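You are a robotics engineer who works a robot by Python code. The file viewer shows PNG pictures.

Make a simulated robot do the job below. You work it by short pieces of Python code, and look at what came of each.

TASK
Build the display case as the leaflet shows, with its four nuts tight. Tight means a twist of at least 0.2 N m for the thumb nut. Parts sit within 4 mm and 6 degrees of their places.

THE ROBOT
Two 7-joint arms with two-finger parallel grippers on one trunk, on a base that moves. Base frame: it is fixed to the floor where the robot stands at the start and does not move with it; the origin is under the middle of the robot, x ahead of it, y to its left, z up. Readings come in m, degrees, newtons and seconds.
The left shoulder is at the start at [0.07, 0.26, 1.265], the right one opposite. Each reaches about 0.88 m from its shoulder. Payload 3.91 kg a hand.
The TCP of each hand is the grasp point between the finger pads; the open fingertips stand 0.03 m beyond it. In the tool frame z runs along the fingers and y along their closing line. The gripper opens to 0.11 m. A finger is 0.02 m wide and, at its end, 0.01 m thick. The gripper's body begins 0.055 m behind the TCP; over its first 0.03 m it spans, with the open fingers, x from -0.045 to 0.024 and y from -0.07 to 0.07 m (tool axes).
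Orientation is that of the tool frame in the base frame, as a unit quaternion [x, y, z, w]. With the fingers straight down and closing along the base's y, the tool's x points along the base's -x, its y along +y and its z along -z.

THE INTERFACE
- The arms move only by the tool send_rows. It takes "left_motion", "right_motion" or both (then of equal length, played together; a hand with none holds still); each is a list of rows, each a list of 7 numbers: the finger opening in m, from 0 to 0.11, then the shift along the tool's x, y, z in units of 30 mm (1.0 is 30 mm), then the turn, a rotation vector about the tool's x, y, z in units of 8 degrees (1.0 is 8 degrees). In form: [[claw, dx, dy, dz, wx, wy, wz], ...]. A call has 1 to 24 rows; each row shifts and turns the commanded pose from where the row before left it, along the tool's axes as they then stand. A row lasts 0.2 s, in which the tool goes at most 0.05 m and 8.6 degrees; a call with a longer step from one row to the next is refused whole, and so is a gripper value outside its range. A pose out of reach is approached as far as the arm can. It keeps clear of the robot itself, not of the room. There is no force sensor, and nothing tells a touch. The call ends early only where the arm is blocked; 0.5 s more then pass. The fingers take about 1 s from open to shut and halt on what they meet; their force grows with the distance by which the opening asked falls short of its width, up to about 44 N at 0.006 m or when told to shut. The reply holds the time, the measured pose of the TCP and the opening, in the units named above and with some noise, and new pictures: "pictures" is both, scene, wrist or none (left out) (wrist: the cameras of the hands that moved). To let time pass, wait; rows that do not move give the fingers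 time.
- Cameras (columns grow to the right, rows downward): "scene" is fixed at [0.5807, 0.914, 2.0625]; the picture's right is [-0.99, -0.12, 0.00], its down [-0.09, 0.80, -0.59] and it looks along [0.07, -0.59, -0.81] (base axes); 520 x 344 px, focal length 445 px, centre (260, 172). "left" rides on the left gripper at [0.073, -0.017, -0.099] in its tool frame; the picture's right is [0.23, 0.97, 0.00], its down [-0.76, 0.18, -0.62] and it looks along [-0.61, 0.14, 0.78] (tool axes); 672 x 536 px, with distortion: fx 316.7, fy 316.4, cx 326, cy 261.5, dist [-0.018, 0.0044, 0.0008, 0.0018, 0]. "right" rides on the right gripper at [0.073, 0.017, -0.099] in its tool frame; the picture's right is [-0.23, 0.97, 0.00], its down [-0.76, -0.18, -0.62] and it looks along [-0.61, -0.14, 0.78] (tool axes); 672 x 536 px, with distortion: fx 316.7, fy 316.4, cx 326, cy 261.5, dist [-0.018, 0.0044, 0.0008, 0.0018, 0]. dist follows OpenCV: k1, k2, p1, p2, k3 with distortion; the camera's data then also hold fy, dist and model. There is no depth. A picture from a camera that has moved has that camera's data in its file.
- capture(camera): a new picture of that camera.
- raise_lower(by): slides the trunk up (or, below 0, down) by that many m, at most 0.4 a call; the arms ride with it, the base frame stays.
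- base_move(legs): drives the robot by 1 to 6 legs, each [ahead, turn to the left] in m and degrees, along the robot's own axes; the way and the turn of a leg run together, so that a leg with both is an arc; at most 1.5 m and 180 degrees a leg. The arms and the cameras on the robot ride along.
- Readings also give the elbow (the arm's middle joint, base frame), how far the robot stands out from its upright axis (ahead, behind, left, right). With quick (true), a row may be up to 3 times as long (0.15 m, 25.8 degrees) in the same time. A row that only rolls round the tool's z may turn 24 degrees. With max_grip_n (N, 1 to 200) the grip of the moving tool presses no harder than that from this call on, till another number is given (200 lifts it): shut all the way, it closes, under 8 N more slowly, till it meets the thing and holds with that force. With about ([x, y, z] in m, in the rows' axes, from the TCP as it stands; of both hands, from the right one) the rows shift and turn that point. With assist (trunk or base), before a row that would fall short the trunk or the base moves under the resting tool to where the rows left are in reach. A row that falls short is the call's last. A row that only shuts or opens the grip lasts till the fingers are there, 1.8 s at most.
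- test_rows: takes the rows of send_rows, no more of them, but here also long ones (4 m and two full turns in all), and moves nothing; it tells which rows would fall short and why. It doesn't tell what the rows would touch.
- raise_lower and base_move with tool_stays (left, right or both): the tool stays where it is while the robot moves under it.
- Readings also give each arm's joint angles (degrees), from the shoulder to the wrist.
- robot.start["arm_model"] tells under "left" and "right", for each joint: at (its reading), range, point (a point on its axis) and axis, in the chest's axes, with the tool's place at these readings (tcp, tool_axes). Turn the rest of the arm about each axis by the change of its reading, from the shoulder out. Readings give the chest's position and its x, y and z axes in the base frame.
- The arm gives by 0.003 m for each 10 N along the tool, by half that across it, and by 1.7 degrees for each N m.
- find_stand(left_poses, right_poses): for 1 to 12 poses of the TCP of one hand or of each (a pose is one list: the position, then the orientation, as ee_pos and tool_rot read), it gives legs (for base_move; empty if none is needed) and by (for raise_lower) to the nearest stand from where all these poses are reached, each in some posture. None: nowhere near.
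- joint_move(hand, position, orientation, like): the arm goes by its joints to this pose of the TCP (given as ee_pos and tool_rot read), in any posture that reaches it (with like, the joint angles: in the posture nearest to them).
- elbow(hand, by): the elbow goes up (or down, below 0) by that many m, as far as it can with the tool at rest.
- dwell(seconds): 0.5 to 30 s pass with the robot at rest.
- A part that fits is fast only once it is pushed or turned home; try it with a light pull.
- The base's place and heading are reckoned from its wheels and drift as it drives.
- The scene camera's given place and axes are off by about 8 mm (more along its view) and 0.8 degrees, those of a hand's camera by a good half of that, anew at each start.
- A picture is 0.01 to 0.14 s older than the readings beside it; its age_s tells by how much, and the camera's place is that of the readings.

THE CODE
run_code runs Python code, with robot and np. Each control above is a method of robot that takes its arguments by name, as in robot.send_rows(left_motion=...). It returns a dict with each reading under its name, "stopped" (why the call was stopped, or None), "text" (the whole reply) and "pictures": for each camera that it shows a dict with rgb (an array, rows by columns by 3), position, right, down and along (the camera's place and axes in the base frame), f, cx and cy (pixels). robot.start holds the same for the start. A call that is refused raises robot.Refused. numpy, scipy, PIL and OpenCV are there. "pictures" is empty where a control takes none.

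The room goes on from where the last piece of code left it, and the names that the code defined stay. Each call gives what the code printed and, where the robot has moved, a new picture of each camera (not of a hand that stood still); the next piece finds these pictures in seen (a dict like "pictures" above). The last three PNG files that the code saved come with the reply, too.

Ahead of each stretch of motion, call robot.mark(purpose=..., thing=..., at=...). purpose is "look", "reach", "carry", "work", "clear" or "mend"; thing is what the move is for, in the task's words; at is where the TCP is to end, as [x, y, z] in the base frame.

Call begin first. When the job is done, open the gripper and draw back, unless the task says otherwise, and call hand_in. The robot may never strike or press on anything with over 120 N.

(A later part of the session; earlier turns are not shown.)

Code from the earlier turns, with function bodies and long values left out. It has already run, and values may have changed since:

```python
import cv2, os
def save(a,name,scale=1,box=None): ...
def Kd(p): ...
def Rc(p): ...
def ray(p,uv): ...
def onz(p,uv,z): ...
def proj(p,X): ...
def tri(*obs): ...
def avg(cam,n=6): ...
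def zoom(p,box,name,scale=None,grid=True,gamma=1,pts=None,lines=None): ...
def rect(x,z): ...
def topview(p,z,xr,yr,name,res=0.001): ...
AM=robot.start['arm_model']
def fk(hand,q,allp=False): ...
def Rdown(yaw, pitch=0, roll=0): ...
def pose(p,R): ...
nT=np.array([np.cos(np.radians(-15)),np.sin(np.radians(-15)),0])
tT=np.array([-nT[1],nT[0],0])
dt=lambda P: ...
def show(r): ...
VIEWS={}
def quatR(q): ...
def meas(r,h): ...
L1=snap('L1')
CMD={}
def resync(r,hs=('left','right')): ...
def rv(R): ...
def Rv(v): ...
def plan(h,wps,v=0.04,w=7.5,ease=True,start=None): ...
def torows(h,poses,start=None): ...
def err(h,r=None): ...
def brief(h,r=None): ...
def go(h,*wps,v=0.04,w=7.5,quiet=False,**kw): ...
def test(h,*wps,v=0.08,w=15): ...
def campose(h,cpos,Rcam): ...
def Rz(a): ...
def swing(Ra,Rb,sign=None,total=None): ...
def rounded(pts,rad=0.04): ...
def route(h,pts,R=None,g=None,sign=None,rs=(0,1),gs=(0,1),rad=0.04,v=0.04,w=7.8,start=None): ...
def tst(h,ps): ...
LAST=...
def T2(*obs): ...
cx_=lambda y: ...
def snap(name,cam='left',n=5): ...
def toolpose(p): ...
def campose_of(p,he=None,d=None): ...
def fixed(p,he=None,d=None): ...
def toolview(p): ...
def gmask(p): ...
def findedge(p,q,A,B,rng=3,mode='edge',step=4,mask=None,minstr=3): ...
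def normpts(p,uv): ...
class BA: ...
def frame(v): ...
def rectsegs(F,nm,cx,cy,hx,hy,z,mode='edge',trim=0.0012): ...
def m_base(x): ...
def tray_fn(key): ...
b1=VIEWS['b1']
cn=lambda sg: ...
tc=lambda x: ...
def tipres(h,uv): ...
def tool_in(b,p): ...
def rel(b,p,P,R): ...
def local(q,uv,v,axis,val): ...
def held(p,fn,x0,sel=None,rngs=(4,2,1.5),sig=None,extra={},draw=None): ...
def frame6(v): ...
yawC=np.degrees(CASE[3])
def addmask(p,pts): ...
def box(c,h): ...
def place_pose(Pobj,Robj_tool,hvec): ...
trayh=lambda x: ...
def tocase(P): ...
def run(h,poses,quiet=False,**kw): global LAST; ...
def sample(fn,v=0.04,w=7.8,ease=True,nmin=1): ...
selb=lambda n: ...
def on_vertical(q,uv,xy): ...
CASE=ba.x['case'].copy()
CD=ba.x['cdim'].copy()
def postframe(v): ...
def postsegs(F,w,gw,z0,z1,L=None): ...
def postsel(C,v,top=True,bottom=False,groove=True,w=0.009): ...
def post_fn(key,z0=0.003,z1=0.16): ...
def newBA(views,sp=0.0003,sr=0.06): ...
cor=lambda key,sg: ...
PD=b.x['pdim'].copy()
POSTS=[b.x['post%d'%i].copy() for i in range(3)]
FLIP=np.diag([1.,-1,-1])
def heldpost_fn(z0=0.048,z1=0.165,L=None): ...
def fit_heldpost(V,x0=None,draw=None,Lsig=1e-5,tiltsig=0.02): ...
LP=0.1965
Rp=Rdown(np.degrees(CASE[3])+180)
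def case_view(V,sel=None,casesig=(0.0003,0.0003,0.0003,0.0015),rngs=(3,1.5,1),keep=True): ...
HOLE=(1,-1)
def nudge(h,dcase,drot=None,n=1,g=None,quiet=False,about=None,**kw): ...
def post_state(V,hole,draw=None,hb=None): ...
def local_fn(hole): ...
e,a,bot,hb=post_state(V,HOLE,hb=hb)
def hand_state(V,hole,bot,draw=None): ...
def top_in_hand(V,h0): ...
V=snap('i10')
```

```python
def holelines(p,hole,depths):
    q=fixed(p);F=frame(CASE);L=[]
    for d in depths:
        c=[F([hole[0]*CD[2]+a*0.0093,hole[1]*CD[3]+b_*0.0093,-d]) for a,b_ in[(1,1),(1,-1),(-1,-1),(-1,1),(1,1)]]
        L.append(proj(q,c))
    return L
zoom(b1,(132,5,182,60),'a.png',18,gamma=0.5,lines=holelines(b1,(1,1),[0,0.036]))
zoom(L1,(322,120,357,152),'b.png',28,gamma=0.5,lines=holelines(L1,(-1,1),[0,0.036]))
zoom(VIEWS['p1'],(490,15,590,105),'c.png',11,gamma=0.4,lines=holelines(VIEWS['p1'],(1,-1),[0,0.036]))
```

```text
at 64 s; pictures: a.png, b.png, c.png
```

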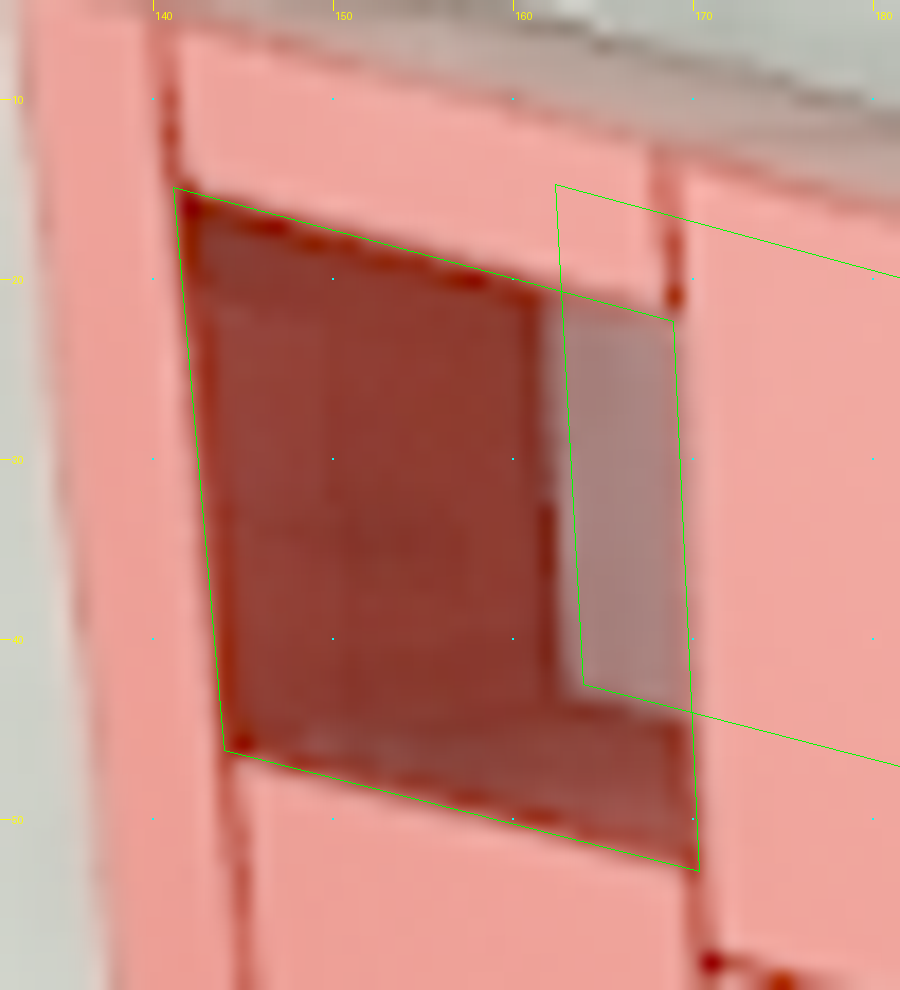

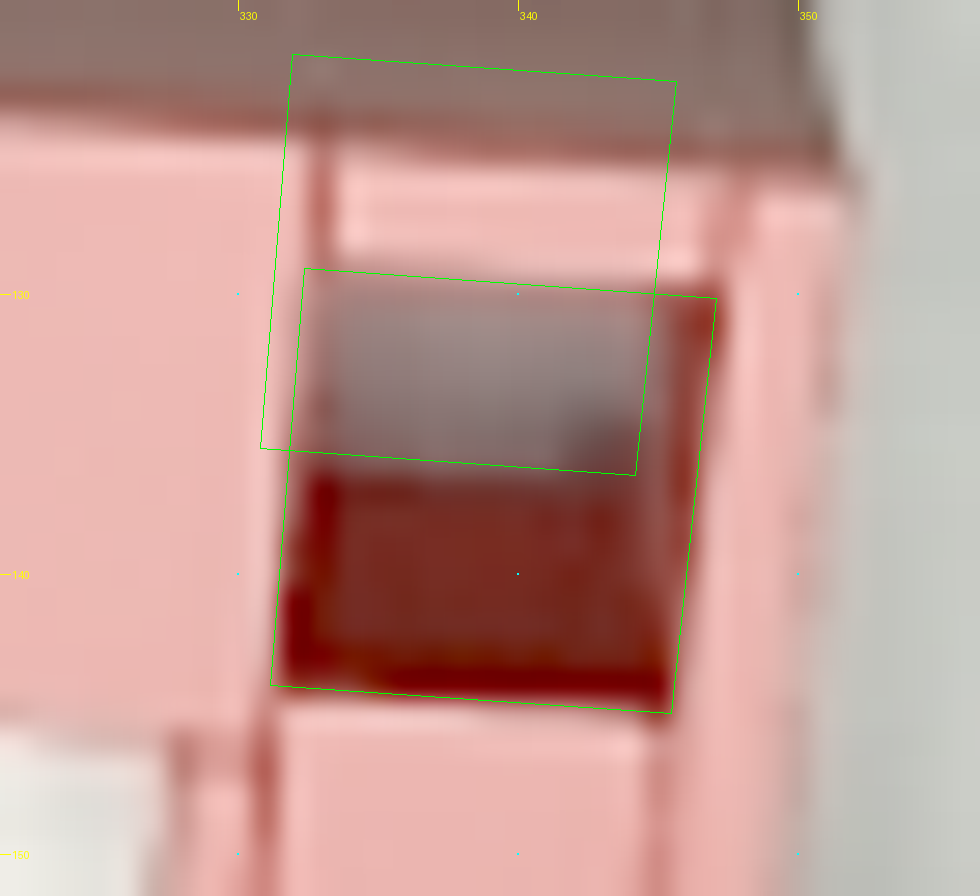

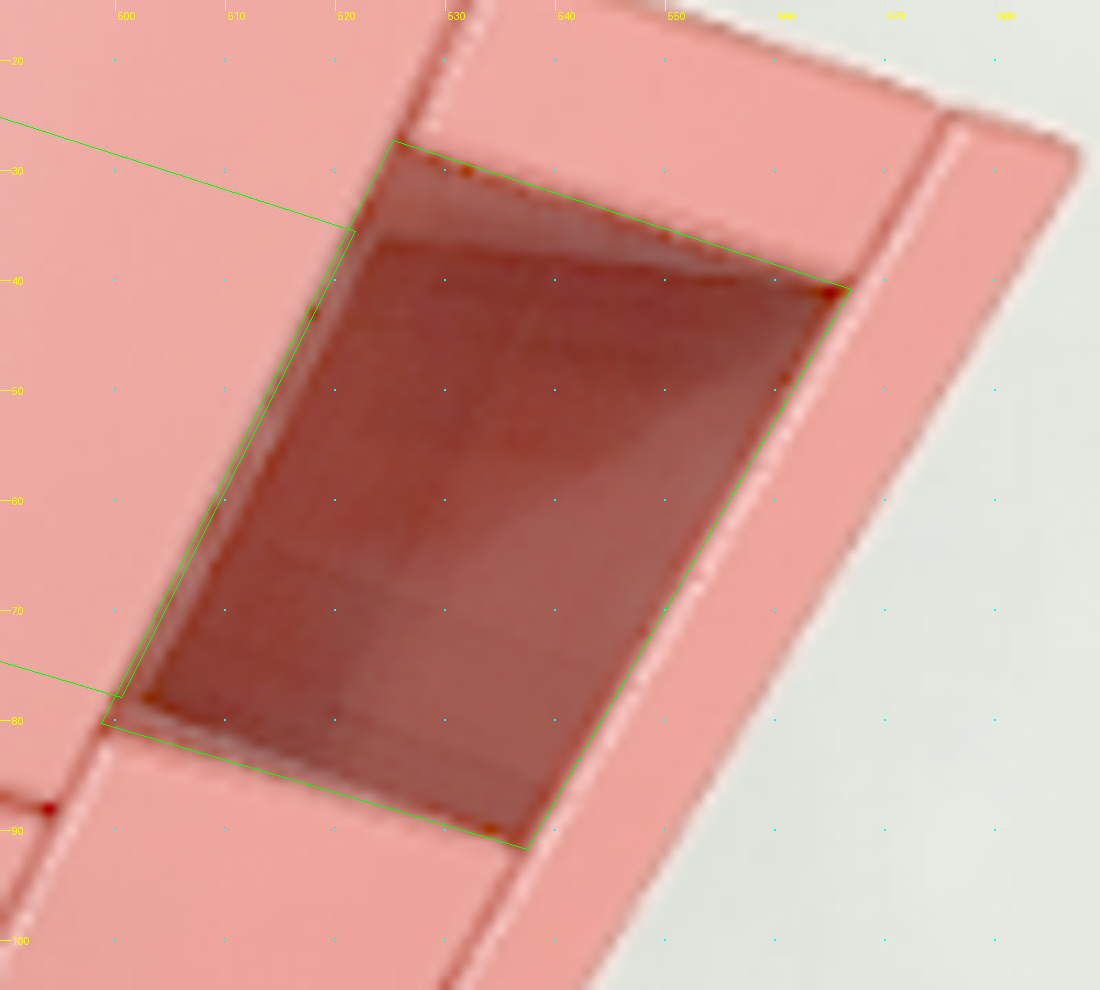

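```python
nudge('left',[0,0,-0.009],n=2)
V=snap('i11');e,a,bot,_=post_state(V,HOLE,hb=hb)
P,R,g=CMD['left']
robot.mark(purpose='clear',thing='post',at=list(map(float,P+[0,0,0.09])))
run('left',[(P+[0,0,0.004],R,0.0),(P+[0,0,0.005],R,0.036),(P+[0,0,0.005],R,0.036)])
V=snap('i12')
def goto_post(i,via):
    Pd=POSTS[i][:3]-[0,0,0.015]
    robot.mark(purpose='reach',thing='post',at=list(map(float,Pd)))
    P=CMD['left'][0];zt=1.125
    ps=route('left',[[P[0],P[1],zt]]+via+[[Pd[0],Pd[1],zt],Pd+[0,0,0.055],Pd],Rdown(165),0.036,rad=0.02,rs=(0.2,0.7))
    if 'every' not in tst('left',ps): raise RuntimeError
    run('left',ps)
    V=snap('g%d'%i);b=newBA([V]);b.par('pdim',PD,1e-6);b.par('post',POSTS[i],[.0003]*3+[.003,.003,.01])
    f=post_fn('post');sel=postsel(b.posed(V)['position'],POSTS[i]);b.add(V,f,sel);b.fit((5,3,1.5))
    Pt,Rt=tool_in(b,V);off=Rt.T@(b.x['post'][:3]-Pt);print('top in tool',(off*1000).round(1),[round(float(np.sqrt(np.mean(d**2))),2) for d in b.res(b.x,True)])
    b.draw(V,(260,90,400,330),'a.png');return off
off=goto_post(1,[])
```

```text
left t 64.9 pos [0.6126, -0.1336, 1.0291] err mm [-1.2 -1.   7.2] deg [-0.19 -0.31 -0.17] grip 0.0177 q [107.1, -10.4, -121.2, 65.4, -64.7, 28.9, -3.1] chest z 1.2643 
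    cam-cmd [-0.3 -2.4  5.2] [-0.25 -0.36 -0.19]
i11 cam-cmd [-1.  -2.2  5.7] [-0.25 -0.36 -0.19]
foot-hole mm [  0.12  -0.18 -35.65] tilt/yaw [-0.12 -0.25 -0.05] res [(72, 0.22), (4, 0.11)] case d [-0.  -0.1  0.  -0.8]
left t 66.2 pos [0.6127, -0.133, 1.0267] err mm [-1.1 -0.4 -0.2] deg [ 0.34 -0.08 -0.17] grip 0.036 q [107.0, -10.7, -121.4, 65.1, -65.0, 29.3, -3.3] chest z 1.2639 
    cam-cmd [-0.  -0.7 -1.5] [ 0.2  -0.3  -0.14]
i12 cam-cmd [-0.6 -1.2 -1.2] [ 0.2  -0.3  -0.14]
18 every row is in reach
left t 70.4 pos [0.763, 0.2972, 1.0258] err mm [ 1.8 -1.  -0.7] deg [ 0.36  0.07 -0.06] grip 0.036 q [121.1, 55.6, -131.7, 112.5, -69.9, 9.9, -17.8] chest z 1.2638 
    cam-cmd [ 1.7 -0.7 -1. ] [ 0.27 -0.03  0.01]
g1 cam-cmd [ 1.6 -1.2 -1. ] [ 0.27 -0.03  0.01]
top in tool [ -2.2   0.1 -15. ] [0.3]
at 70 s; pictures: scene, left, a.png
```

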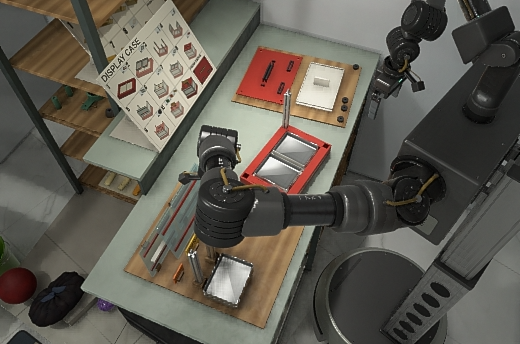

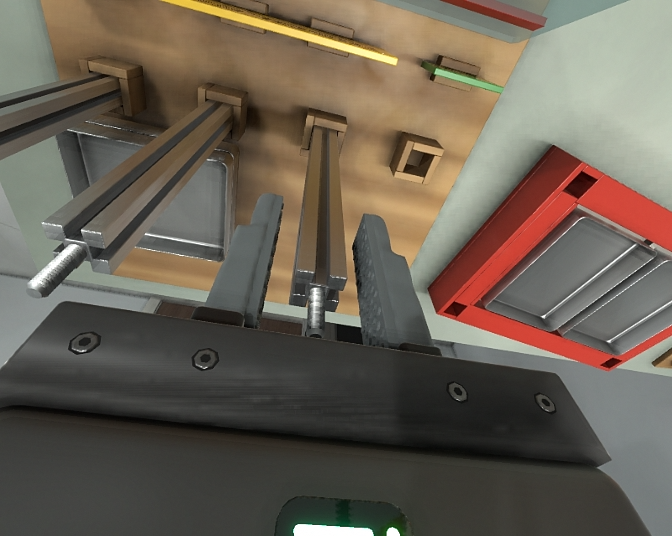

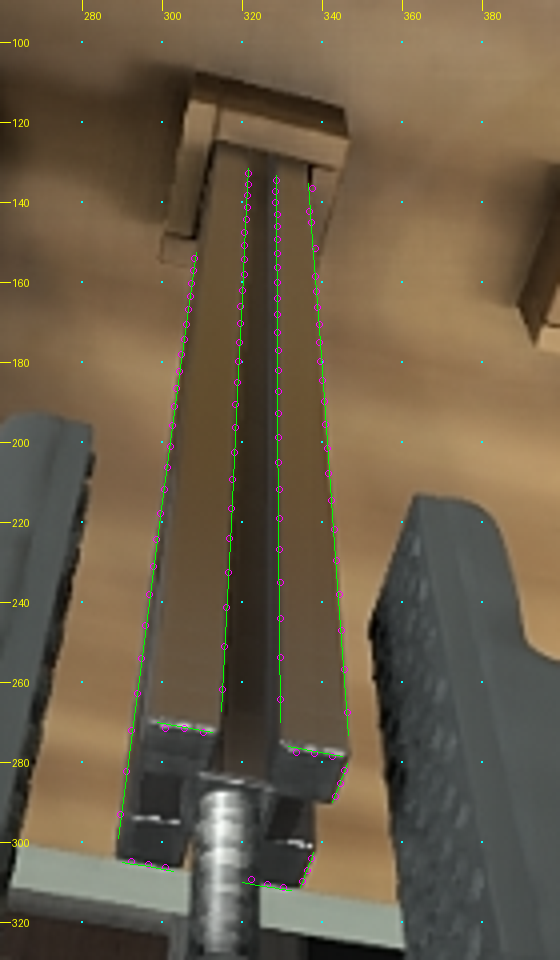

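```python
NV=[0]
def vs(cam='left',n=4):
    NV[0]+=1
    import io,contextlib
    with contextlib.redirect_stdout(io.StringIO()): V=snap('v%d'%NV[0],cam,n)
    VIEWS.pop('v%d'%(NV[0]-12),None)
    return V
def post_state(V,hole,draw=None,hb=None):
    h,bot,_=hb or fit_heldpost(V)
    V.pop('mask',None);addmask(V,box([bot[0],bot[1],bot[2]/2-0.005],[0.0098,0.0098,bot[2]/2+0.005]))
    b=newBA([V],0.0007,0.12);b.par('case',CASE,(0.0003,0.0003,0.0003,0.0015));b.par('cdim',CD,1e-6)
    q=b.posed(V);F=frame(CASE)
    for hh_ in STANDING:
        cv2.fillConvexPoly(V['mask'],cv2.convexHull(np.clip(proj(q,F(box([hh_[0]*CD[2],hh_[1]*CD[3],0.05],[0.011,0.011,0.05]))),-2000,2000).round().astype(np.int32)),1)
    nm=lambda hole:'h'+('F' if hole[0]>0 else 'N')+('L' if hole[1]>0 else 'R')
    no=[nm(hole)]+[nm(x) for x in STANDING]
    b.add(V,m_base,lambda n:(n[0] in 'oh' or n in('px+',) or (n=='px-' and hole[0]<0)) and n[:3] not in no)
    b.add(V,local_fn(hole),None,0.25);b.fit((3,1.5,1))
    V['d']=b.x['v_'+V['name']].copy()
    Pt,Rt=tool_in(b,V);c=b.x['case'];Rk=Rz(np.degrees(c[3]));Pc=Rk.T@(Pt-c[:3]);Rk=Rk.T@Rt
    foot=Pc+Rk@bot;Rpost=Rk@Rv(h[3:])@Rdown(180).T
    e=foot-np.array([hole[0]*CD[2],hole[1]*CD[3],0]);a=np.degrees(rv(Rpost))
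    print('foot-hole mm',(e*1000).round(2),'tilt/yaw',a.round(2),'res',[(len(d),round(float(np.sqrt(np.mean(d**2))),2)) for d in b.res(b.x,True)],'case d',((c-CASE)*1000).round(1))
    if draw: b.draw(V,draw,'a.png')
    return e,a,bot,(h,bot,None)
STANDING=[(1,-1)]
def carry_post(off,hole,via,zt=1.095):
    P,R,g=CMD['left'];P=P+R@np.array([off[0],off[1]*0.7,0])
    run('left',[(P,R,0.028),(P,R,0.0),(P,R,0.0)])
    bot0=np.array([0,0.0004,0.181]);Ph=place_pose(frame(CASE)([hole[0]*CD[2],hole[1]*CD[3],0.007]),Rp,bot0)
    robot.mark(purpose='carry',thing='post',at=list(map(float,Ph-[0,0,0.042])))
    ps=route('left',[[P[0],P[1],zt]]+via+[[Ph[0],Ph[1],zt],Ph],Rp,rad=0.022,v=0.035,rs=(0.2,0.8))
    if 'every' not in tst('left',ps): raise RuntimeError
    run('left',ps)
    V=vs();hb=fit_heldpost(V,[0,0,-0.015,0,0,0]);return post_state(V,hole,draw=(240,70,400,190),hb=hb)
HOLE=(-1,-1)
e,a,bot,hb=carry_post(off,HOLE,[])
```

```text
left t 71.2 pos [0.7601, 0.2994, 1.0267] err mm [1.  0.7 0.2] deg [ 0.11 -0.01 -0.06] grip 0.0179 q [121.2, 56.0, -131.6, 113.3, -69.8, 9.6, -17.4] chest z 1.2638 
    cam-cmd [ 2.7 -0.8 -0.5] [ 0.12 -0.09 -0.  ]
18 every row is in reach
left t 75.2 pos [0.4712, -0.0671, 1.0723] err mm [-0.3 -1.7  1.1] deg [-0.03 -0.11 -0.14] grip 0.0179 q [116.2, -7.1, -108.1, 102.0, -63.7, 21.0, 28.9] chest z 1.2638 
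    cam-cmd [-0.4 -1.6  0.5] [ 0.02 -0.19 -0.03]
held post [  0.31   0.22 -15.32   2.84   9.15   1.94] L [0.1965] foot [  2.11  -0.34 181.17] [0.21]
foot-hole mm [ 3.01 -0.89  7.64] tilt/yaw [ 0.23 -0.68 -0.12] res [(70, 0.3), (8, 0.08)] case d [ 0.   0.  -0.  -0.1]
at 75 s; pictures: scene, left, a.png
```

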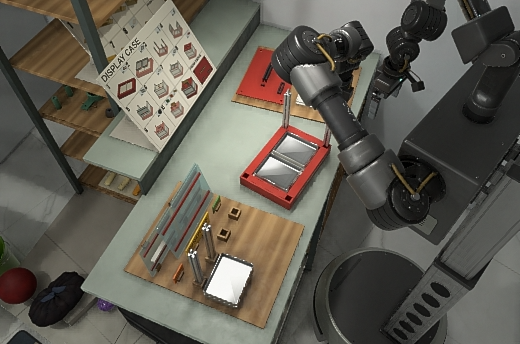

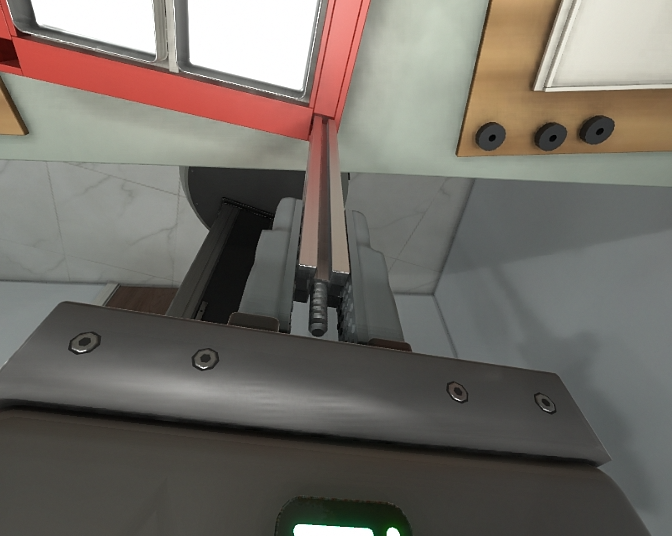

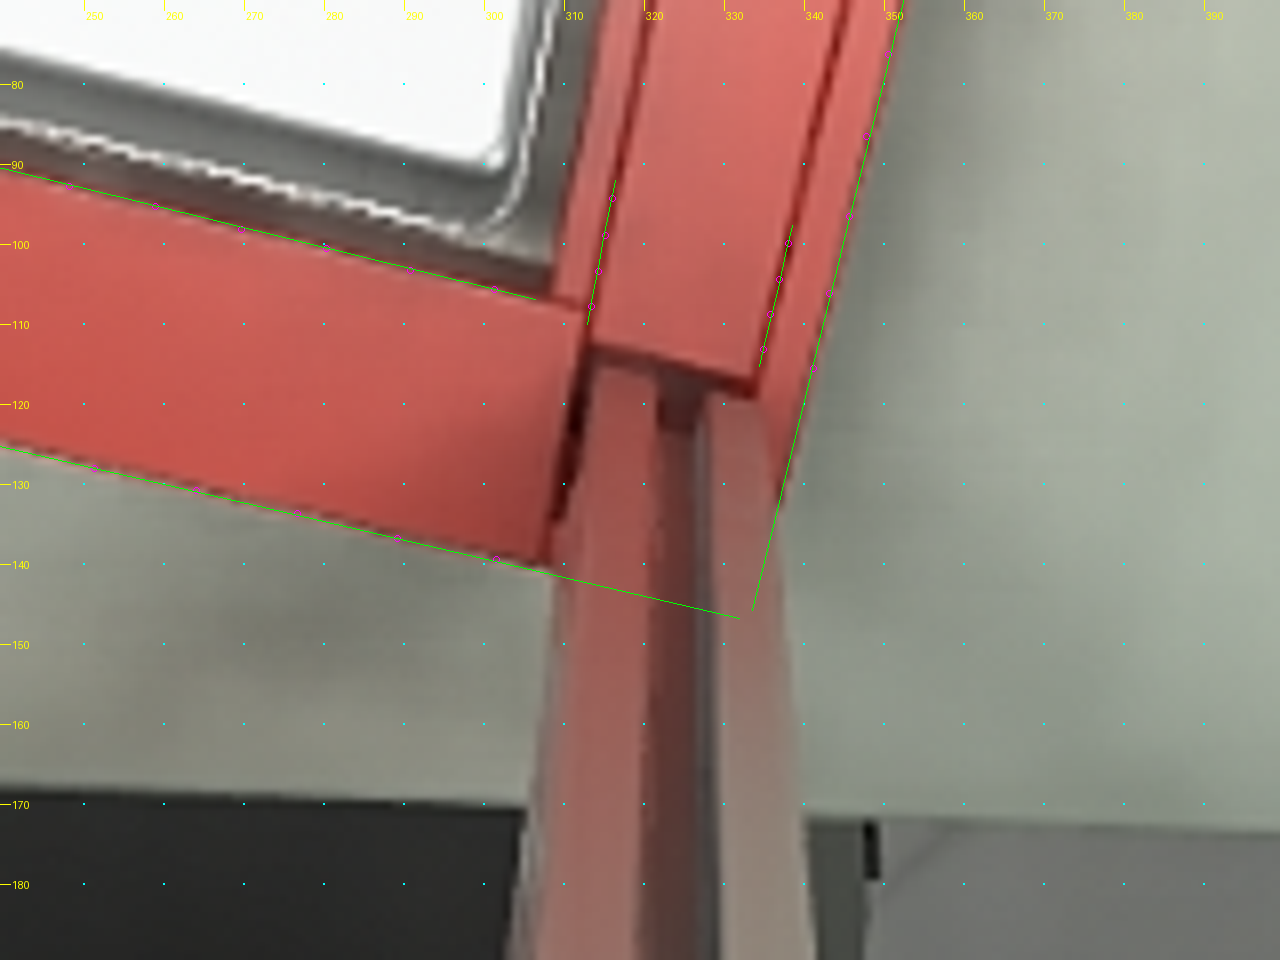

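```python
def fit_heldpost(V,x0=None,draw=None,tiltsig=0.006,rngs=(1.5,1,1)):
    def f(x):
        F=frame6(x['h']);G=lambda X:F(np.array(X)@FLIP.T)
        return postsegs(G,PD[0],PD[1],0.004,LP-0.01,LP)
    q=toolview(V);q['cam']='scene';q['name']='tool';q['mask']=np.zeros(V['rgb'].shape[:2],np.uint8)
    b=BA();b.par('h',[0.0,0,-0.015,0,0,0] if x0 is None else x0,[.003,.003,.003,0.01,0.0005,0.01])
    b.view(q,1e-6,1e-4);b.add(q,f,['c3','g0+1','g0-1','t0+1','t0-1']);b.fit((4,2,1))
    b.pri['h'][1][4]=tiltsig;b.items=[];b.add(q,f,['c3','g0+1','g0-1','t0+1','t0-1','b0+1','b0-1']);b.fit(rngs)
    h=b.x['h'];bot=frame6(h)([0,0,LP])
    print('held post',(h*1000).round(2),'foot',(bot*1000).round(2),[round(float(np.sqrt(np.mean(d**2))),2) for d in b.res(b.x,True)])
    if draw: b.draw(q,draw,'b.png')
    return h,bot,b
V=VIEWS['v%d'%NV[0]];hb=fit_heldpost(V,draw=(295,100,355,145));e,a,bot,hb=post_state(V,HOLE,hb=hb)
```

```text
held post [  0.27   0.24 -15.37  -0.16  -1.84  -0.31] foot [ -0.09   0.27 181.13] [0.19]
foot-hole mm [ 0.82 -1.5   7.74] tilt/yaw [ 0.04 -0.06  0.02] res [(70, 0.3), (8, 0.08)] case d [-0.  -0.  -0.  -0.1]
at 75 s; pictures: b.png
```

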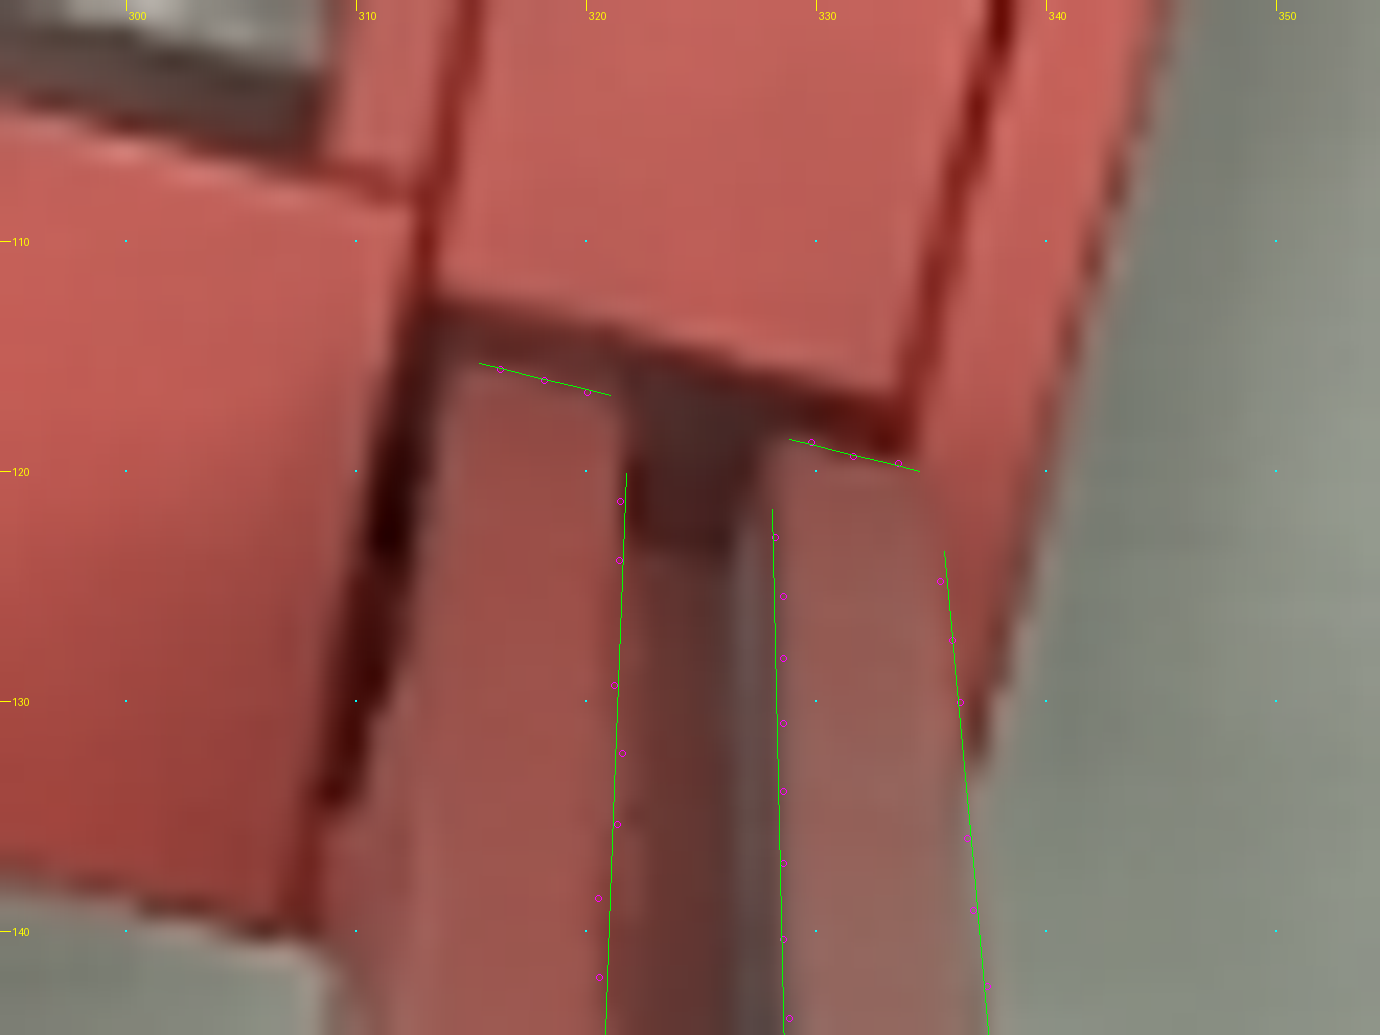

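```python
def servo_in(state,e,tol=0.00045,maxit=6,zin=-0.0013,push=0.003):
    """state() -> error vector; sinks while centring, then enters"""
    for it in range(maxit):
        if e[2]<zin: return e
        ok=max(abs(e[0]),abs(e[1]))<tol and e[2]<0.003
        if ok: nudge('left',[-e[0]*.7,-e[1]*.7,-(max(e[2],0)+push)],n=2,quiet=True)
        else: nudge('left',[-e[0]*.9,-e[1]*.9,min(0.0005,-(e[2]-max(0.0006,e[2]*0.22)))],n=2 if e[2]>0.004 else 1,quiet=True)
        e=state()
        if ok and e[2]>zin:
            print('did not enter');return e
    return e
def pstate(): 
    global V;V=vs();return post_state(V,HOLE,hb=hb)[0]
e=servo_in(pstate,e)
def seat_post(e):
    robot.mark(purpose='work',thing='post',at=list(map(float,CMD['left'][0]-[0,0,0.033])))
    P,R,g=CMD['left'];run('left',route('left',[P-[0,0,0.0355+e[2]+0.007]],v=0.008))
    return pstate()
if e[2]<-0.0013:
    e=seat_post(e);top_in_hand(V,hb[0])
```

```text
foot-hole mm [-0.19 -0.15  0.79] tilt/yaw [ 0.06 -0.04 -0.02] res [(67, 0.28), (8, 0.09)] case d [-0.2 -0.   0.1 -0.2]
foot-hole mm [ 0.11 -0.05 -3.64] tilt/yaw [-0.01  0.14 -0.03] res [(63, 0.28), (8, 0.09)] case d [-0.1  0.  -0.  -0.3]
left t 78.4 pos [0.4696, -0.0638, 1.0285] err mm [-2. -0.  6.] deg [-0.33 -0.4  -0.03] grip 0.0179 q [111.5, -8.2, -111.8, 102.2, -61.4, 15.4, 29.3] chest z 1.2653 
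    cam-cmd [-1.1 -1.3  5.5] [-0.28 -0.38 -0.04]
foot-hole mm [  0.16  -0.06 -35.64] tilt/yaw [-0.09 -0.39 -0.09] res [(54, 0.28), (7, 0.06)] case d [-0.1  0.  -0.1  0.2]
   top in hand [  0.29   0.24 -15.38  -0.09  -1.62  -0.51]
at 78 s; pictures: scene, left
```

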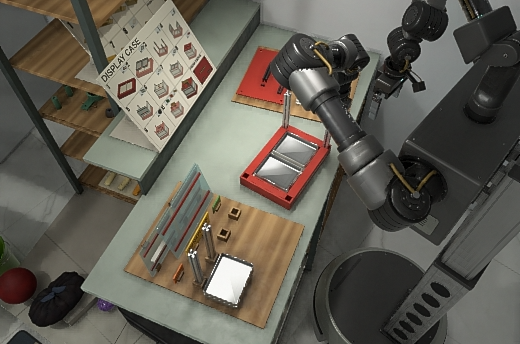

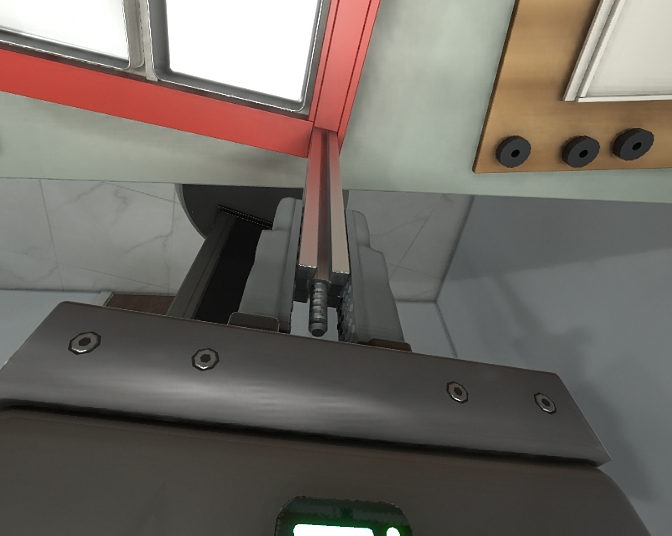

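```python
nudge('left',[0,0,-0.006],n=1);e=pstate();h_=top_in_hand(V,hb[0])
nudge('left',[0,0,0.012],n=2)
nudge('left',[0,0,0],n=2,max_grip_n=2.0);e=pstate();top_in_hand(V,hb[0])
nudge('left',[0,0,0.005],n=2);e=pstate();top_in_hand(V,hb[0])
```

```text
left t 79.0 pos [0.4695, -0.0641, 1.0285] err mm [-2.1 -0.3 12. ] deg [-0.21 -0.42 -0.03] grip 0.0179 q [111.3, -8.3, -111.9, 101.6, -61.5, 15.6, 28.9] chest z 1.2655 
    cam-cmd [-1.2 -1.6 11.4] [-0.22 -0.4  -0.03]
foot-hole mm [  0.2   -0.16 -35.6 ] tilt/yaw [-0.03 -0.38 -0.07] res [(54, 0.28), (7, 0.08)] case d [-0.1  0.  -0.1  0.2]
   top in hand [  0.29   0.25 -15.39   0.53  -1.6   -0.43]
left t 79.7 pos [0.4704, -0.0654, 1.0277] err mm [-1.2 -1.6 -0.8] deg [-0.14 -0.09 -0.03] grip 0.0179 q [111.5, -8.0, -111.6, 102.4, -61.6, 15.4, 29.4] chest z 1.2646 
    cam-cmd [-2.  -1.9 -1.1] [-0.21 -0.22 -0.06]
left t 80.7 pos [0.4695, -0.0639, 1.0282] err mm [-2.1 -0.1 -0.3] deg [-0.14 -0.09 -0.03] grip 0.018 q [111.4, -8.0, -111.6, 102.5, -61.6, 15.3, 29.4] chest z 1.2651 
    cam-cmd [-2.5 -1.4 -1.2] [-0.22 -0.21 -0.07]
foot-hole mm [ -0.3    0.11 -36.24] tilt/yaw [-0.08 -0.25 -0.13] res [(54, 0.3), (7, 0.09)] case d [-0.2  0.  -0.   0.2]
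   top in hand [  0.3    0.22 -15.67  -1.    -1.45  -2.41]
left t 81.4 pos [0.471, -0.0662, 1.0307] err mm [-0.6 -2.4 -2.8] deg [-0.03 -0.11 -0.03] grip 0.018 q [111.8, -7.9, -111.3, 102.3, -61.9, 16.0, 29.2] chest z 1.2651 
    cam-cmd [-0.2 -2.3 -1.4] [-0.16 -0.15 -0.12]
foot-hole mm [  0.41   0.09 -32.27] tilt/yaw [-0.01 -0.09 -0.12] res [(54, 0.27), (7, 0.1)] case d [-0.  -0.1 -0.1  0.3]
   top in hand [  0.29   0.25 -15.59   0.42  -1.58  -2.32]
at 81 s; pictures: scene, left
```

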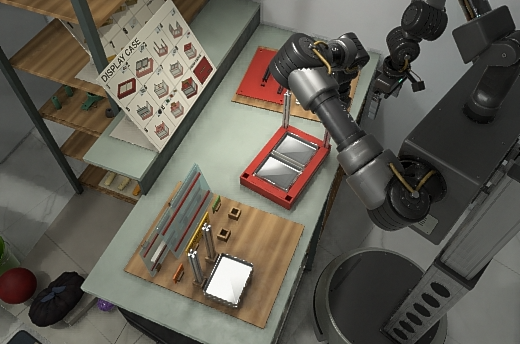

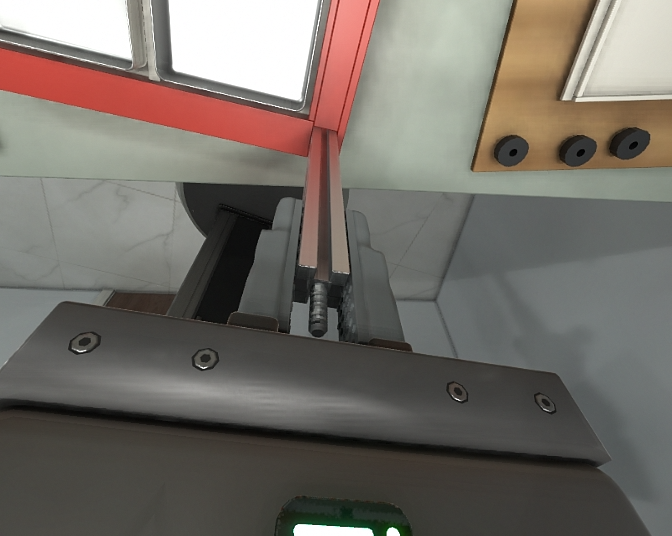

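```python
nudge('left',[0,0,-0.007],n=2,max_grip_n=200);e=pstate()
def release_post(up=0.0):
    P,R,g=CMD['left']
    robot.mark(purpose='clear',thing='post',at=list(map(float,P+[0,0,0.09])))
    run('left',[(P+[0,0,up],R,0.0)]*(up>0)+[(P+[0,0,up],R,0.036)]*2,quiet=True)
release_post();STANDING.append((-1,-1))
off=goto_post(2,[])
HOLE=(1,1)
if abs(off[1])<0.003 and abs(off[0])<0.005:
    e,a,bot,hb=carry_post(off,HOLE,[]);V=VIEWS['v%d'%NV[0]];fit_heldpost(V,draw=(295,100,355,145))
```

```text
left t 82.1 pos [0.4705, -0.0637, 1.0283] err mm [-1.1  0.1  1.8] deg [-0.11  0.03 -0.14] grip 0.0178 q [111.2, -7.9, -111.6, 102.0, -61.7, 15.6, 28.9] chest z 1.2649 
    cam-cmd [-0.9 -2.7  1.5] [-0.15 -0.01 -0.11]
foot-hole mm [  0.2    0.02 -35.95] tilt/yaw [-0.11 -0.02 -0.15] res [(54, 0.27), (6, 0.06)] case d [-0.1  0.  -0.   0.1]
20 every row is in reach
left t 87.5 pos [0.7818, 0.3759, 1.0242] err mm [-0.2  0.8 -2.3] deg [ 0.1  -0.13 -0.06] grip 0.0358 q [126.9, 65.8, -137.0, 109.6, -73.4, 9.2, -31.1] chest z 1.2652 
    cam-cmd [-0.7 -1.2 -3.4] [ 0.08 -0.07  0.05]
g2 cam-cmd [-0.8 -1.3 -3.3] [ 0.08 -0.07  0.05]
top in tool [ -0.4  -0.1 -17.7] [0.36]
left t 88.6 pos [0.782, 0.3754, 1.0251] err mm [ 0.4  0.2 -1.4] deg [ 0.1  -0.13 -0.06] grip 0.0177 q [127.1, 65.8, -136.9, 109.7, -73.7, 9.4, -31.0] chest z 1.2652 
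    cam-cmd [ 0.5 -0.5 -1.5] [0.04 0.03 0.01]
13 every row is in reach
left t 91.6 pos [0.7244, 0.0887, 1.0703] err mm [ 0.8 -2.  -0.9] deg [-0.   -0.   -0.03] grip 0.0177 q [116.2, 26.1, -121.3, 99.3, -67.5, 19.9, -10.1] chest z 1.2651 
    cam-cmd [-0.4 -1.6 -0.1] [-0.07 -0.12  0.03]
held post [  0.43   0.26 -16.49   1.07  -0.83  -2.38] foot [  0.27   0.05 180.01] [0.21]
foot-hole mm [ 2.06 -1.58  7.52] tilt/yaw [ 0.03 -0.09  0.08] res [(76, 0.21), (14, 0.1)] case d [-0.   0.1 -0.   0.6]
held post [  0.43   0.26 -16.49   1.07  -0.83  -2.38] foot [  0.27   0.05 180.01] [0.21]
at 92 s; pictures: scene, left, a.png, b.png
```

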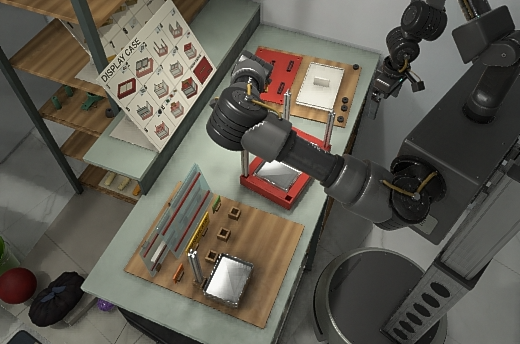

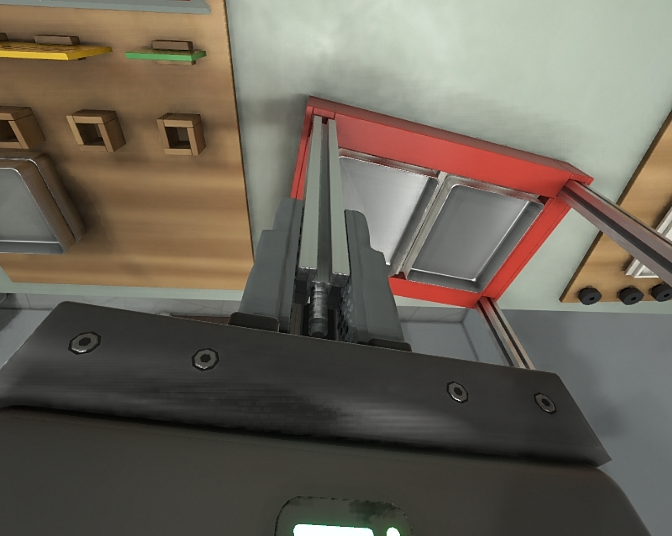

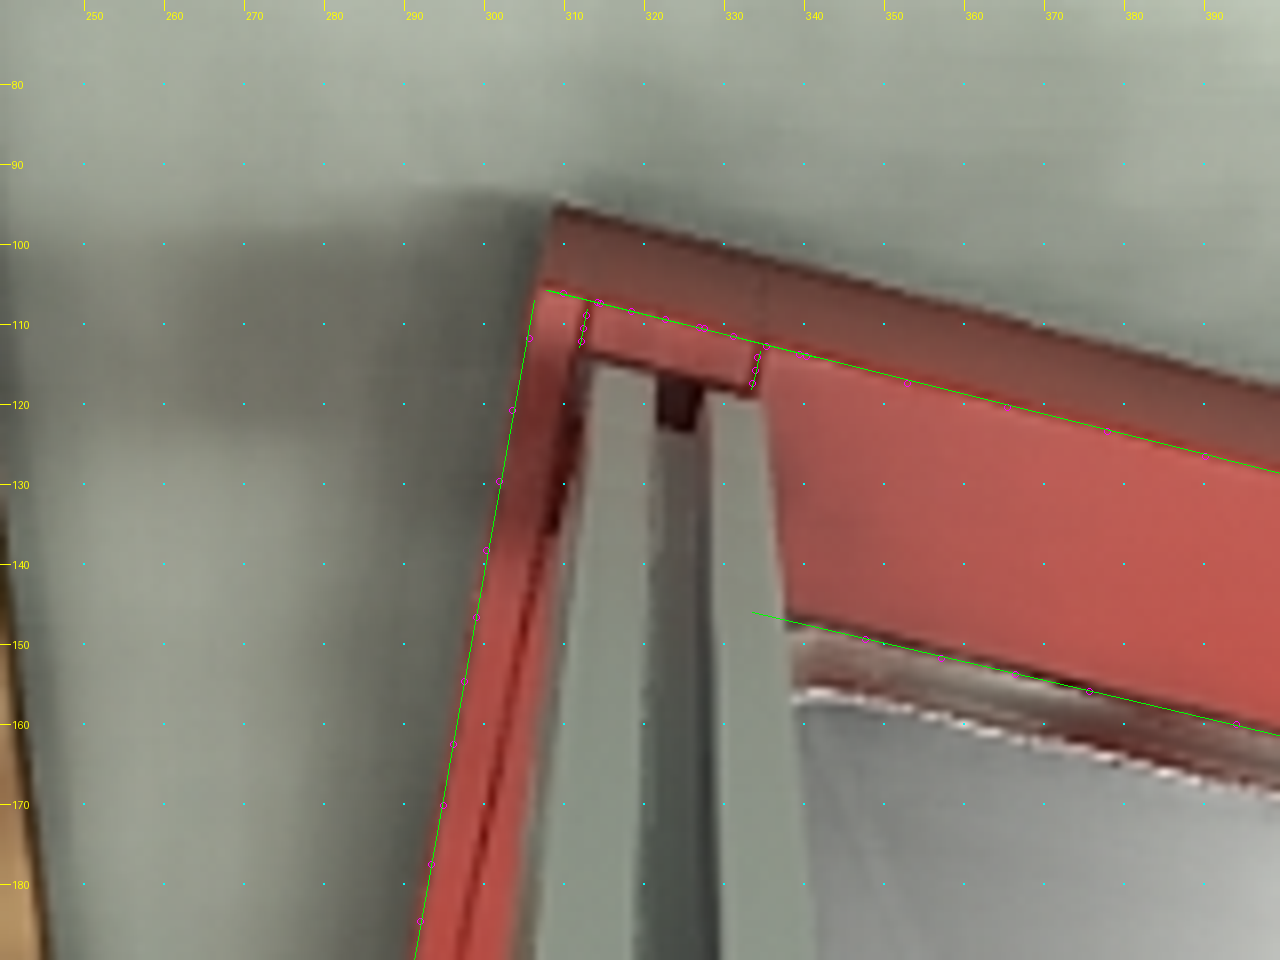

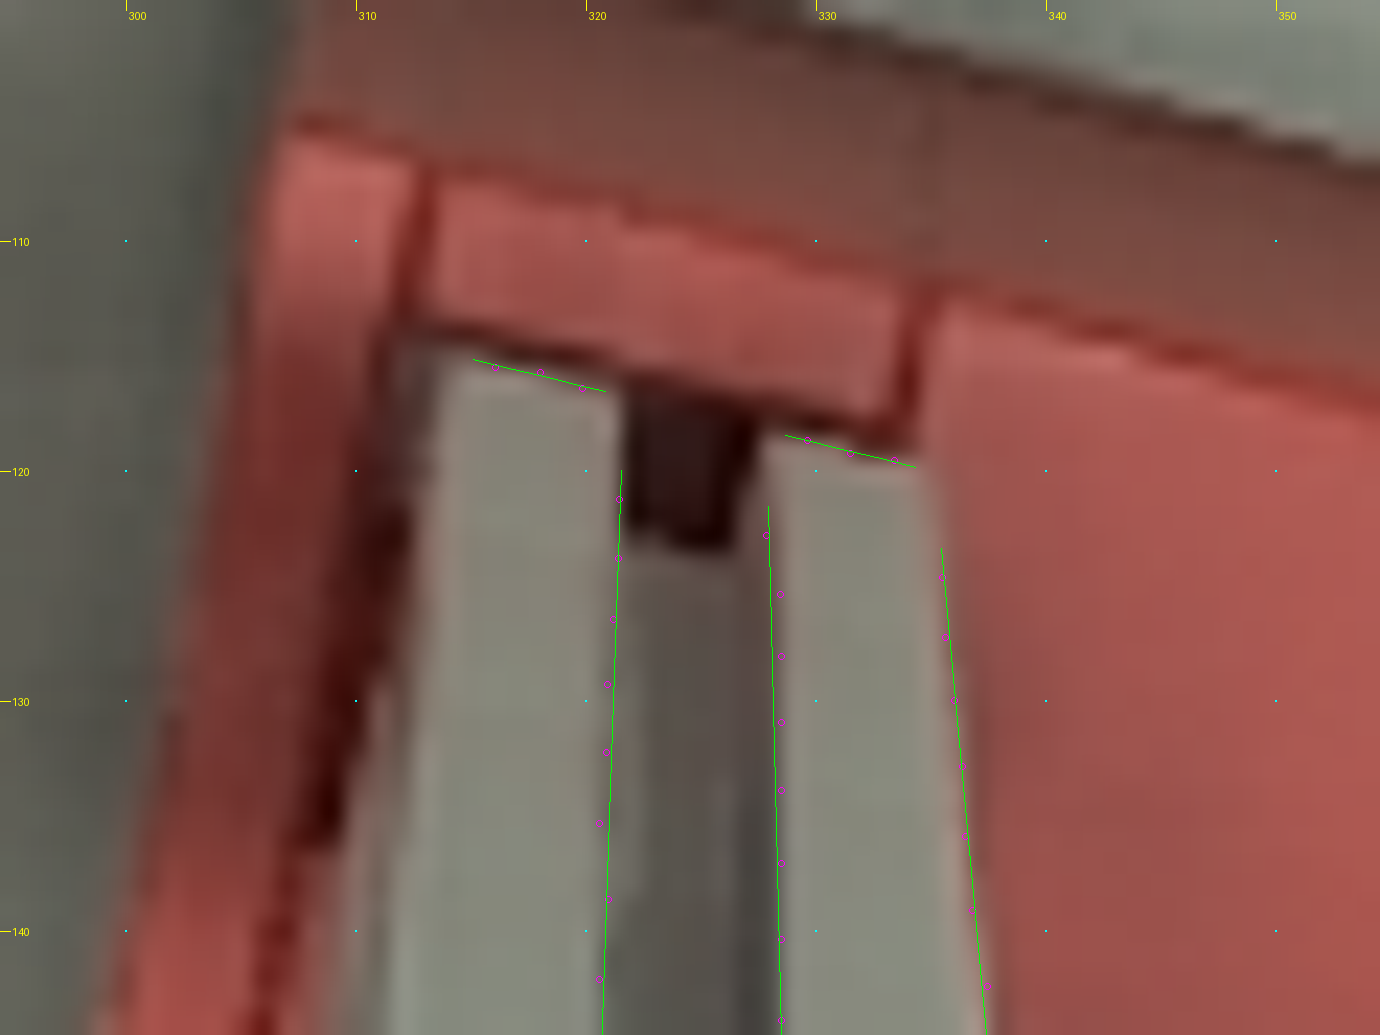

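```python
def seat_post(e):
    robot.mark(purpose='work',thing='post',at=list(map(float,CMD['left'][0]-[0,0,0.033])))
    P,R,g=CMD['left'];run('left',route('left',[P-[0,0,0.0356+e[2]+0.0035]],v=0.009))
    return pstate()
e=servo_in(pstate,e)
if e[2]<-0.0013:
    e=seat_post(e);top_in_hand(V,hb[0])
    if e[2]<-0.0345:
        release_post();STANDING.append(HOLE)
        off=goto_post(3,[]);HOLE=(-1,1)
        if abs(off[1])<0.003 and abs(off[0])<0.005:
            e,a,bot,hb=carry_post(off,HOLE,[],zt=1.10);V=VIEWS['v%d'%NV[0]];fit_heldpost(V,draw=(295,100,355,145))
```

```text
foot-hole mm [-0.35 -0.33  0.66] tilt/yaw [ 0.06 -0.07  0.08] res [(77, 0.23), (13, 0.15)] case d [-0.  -0.1 -0.   0.9]
foot-hole mm [ 0.23  0.58 -1.8 ] tilt/yaw [-0.14 -0.05  0.09] res [(78, 0.23), (13, 0.17)] case d [-0.1  0.  -0.1  1.2]
left t 94.8 pos [0.7212, 0.0907, 1.0258] err mm [-1.6 -2.2  1.4] deg [-0.21 -0.42 -0.03] grip 0.0177 q [111.3, 26.5, -122.0, 99.8, -65.1, 14.6, -9.5] chest z 1.2661 
    cam-cmd [-1.3 -2.   3.6] [-0.15 -0.45  0.09]
foot-hole mm [  0.26  -0.31 -36.2 ] tilt/yaw [ 0.13 -0.41  0.09] res [(70, 0.29), (3, 0.23)] case d [-0.1  0.  -0.   1. ]
   top in hand [  0.45   0.23 -16.5    0.36  -0.56  -3.54]
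16 left hand would fall short: row 12, 13 (row 12: joint 3, 5 at its end (1 is at the shoulder); short by 0.007 m and 0.0 degrees; another posture of the arm reaches the last pose; with assist the robot looks for a place from which the rows are in reach)
Traceback (most recent call last):
  File "code54", line 11, in <module>
    off=goto_post(3,[]);HOLE=(-1,1)
  File "code48", line 13, in goto_post
    if 'every' not in tst('left',ps): raise RuntimeError
                                      ^^^^^^^^^^^^^^^^^^
RuntimeError
at 96 s; pictures: scene, left
```

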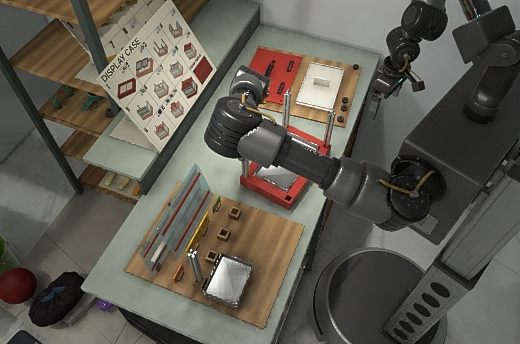

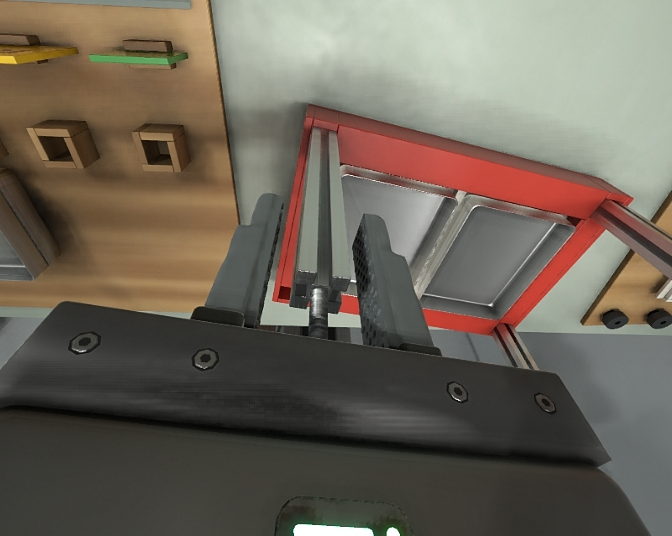

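```python
def chestpose(base=None,z=None):
    b_=base if base is not None else LAST['robot x, y, heading'];return np.array([b_[0],b_[1],LAST['chest position'][2] if z is None else z]),Rz(b_[2])
def fkj(hand,q):
    m=AM[hand];R=np.eye(3);t=np.zeros(3);P=[];Ax=[]
    for i in range(7):
        p=np.array(m['point'][i]);a=np.array(m['axis'][i]);a=a/np.linalg.norm(a)
        P.append(R@p+t);Ax.append(R@a)
        Ri=cv2.Rodrigues(a*np.radians(q[i]-m['at'][i]))[0];t=t+R@(p-Ri@p);R=R@Ri
    T=R@np.array(m['tcp'])+t;A=R@np.array(m['tool_axes']).T;P=np.array(P);Ax=np.array(Ax)
    return T,A,np.vstack([np.cross(Ax,T-P).T,Ax.T]),P
def ik(hand,P,R,q0,base=None,z=None,it=150):
    c,Rb=chestpose(base,z);Pt=Rb.T@(np.array(P)-c);Rt=Rb.T@R;q=np.array(q0,float);rg=np.array(AM[hand]['range'])
    for k in range(it):
        T,A,J,_=fkj(hand,q);e=np.r_[Pt-T,0.2*cv2.Rodrigues(Rt@A.T)[0].ravel()];J=J.copy();J[3:]*=0.2
        n=np.linalg.norm(e);e=e*min(1,0.05/max(n,1e-9))
        Ji=J.T@np.linalg.inv(J@J.T+1e-4*np.eye(6))
        g=np.exp(-(q-rg[:,0])/12)-np.exp(-(rg[:,1]-q)/12)
        dq=np.degrees(Ji@e)+(np.eye(7)-np.linalg.pinv(J)@J)@g*(6 if k<it-15 else 0)
        q=np.clip(q+dq,rg[:,0],rg[:,1])
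    T,A,J,Pj=fkj(hand,q);er=np.linalg.norm(Pt-T)+0.2*np.linalg.norm(rv(Rt@A.T))
    mg=np.minimum(q-rg[:,0],rg[:,1]-q)
    return q,er,mg.min(),int(mg.argmin())+1,Rb@Pj[3]+c
def feas(hand,poses,base=None,z=None,q0=None):
    q=q0 or LAST[hand+'_joint angles'];out=[]
    for nm,P,R in poses:
        q2,er,mg,j,el=ik(hand,P,R,q,base,z,it=80);out.append('%s:%s'%(nm,'X%.0f'%(er*1000) if er>0.002 else '%.0f(j%d)'%(mg,j)))
    return ' '.join(out)
W=lambda d,t,z:d*nT+t*tT+np.array([0,0,z])
Fc=frame(CASE)
poses=[('p4hi',POSTS[3][:3]+[0,0,0.075],Rdown(165)),('p4',POSTS[3][:3]-[0,0,0.015],Rdown(165)),('NLhi',Fc([-.08,.125,0.215]),Rp),('NL',Fc([-.08,.125,0.145]),Rp),
 ('s1',W(0.80,0.43,0.99),Rdown(75)),('s1hi',W(0.80,0.43,1.16),Rdown(75)),('s2',W(0.80,0.60,0.99),Rdown(75)),('s2hi',W(0.8,0.6,1.16),Rdown(75)),
 ('sR',Fc([0,-.125,0.33]),Rp),('sRlo',Fc([0,-.125,0.145]),Rp),('sL',Fc([0,.125,0.33]),Rp),('sLlo',Fc([0,.125,0.145]),Rp),('F',Fc([-.08,0,0.33]),Rdown(yawC+90)),('Flo',Fc([-.08,0,0.145]),Rdown(yawC+90))]
for z in(1.265,1.32,1.37,1.42): print(z,feas('left',poses,z=z))
```

```text
1.265 p4hi:X37 p4:1(j5) NLhi:7(j4) NL:8(j4) s1:17(j5) s1hi:9(j5) s2:14(j5) s2hi:2(j5) sR:14(j2) sRlo:15(j2) sL:19(j5) sLlo:22(j5) F:26(j4) Flo:21(j4)
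1.32 p4hi:0(j5) p4:8(j5) NLhi:7(j4) NL:11(j4) s1:20(j5) s1hi:12(j5) s2:19(j5) s2hi:6(j5) sR:15(j2) sRlo:14(j2) sL:21(j5) sLlo:22(j5) F:22(j4) Flo:23(j4)
1.37 p4hi:3(j5) p4:14(j5) NLhi:9(j4) NL:15(j4) s1:23(j5) s1hi:14(j5) s2:22(j3) s2hi:9(j5) sR:15(j2) sRlo:14(j2) sL:21(j5) sLlo:23(j5) F:21(j4) Flo:25(j5)
1.42 p4hi:9(j5) p4:22(j5) NLhi:13(j4) NL:20(j4) s1:26(j3) s1hi:16(j5) s2:22(j3) s2hi:13(j5) sR:15(j2) sRlo:14(j2) sL:22(j5) sLlo:24(j5) F:20(j4) Flo:24(j5)
at 96 s; pictures: none, as the robot has not moved
```

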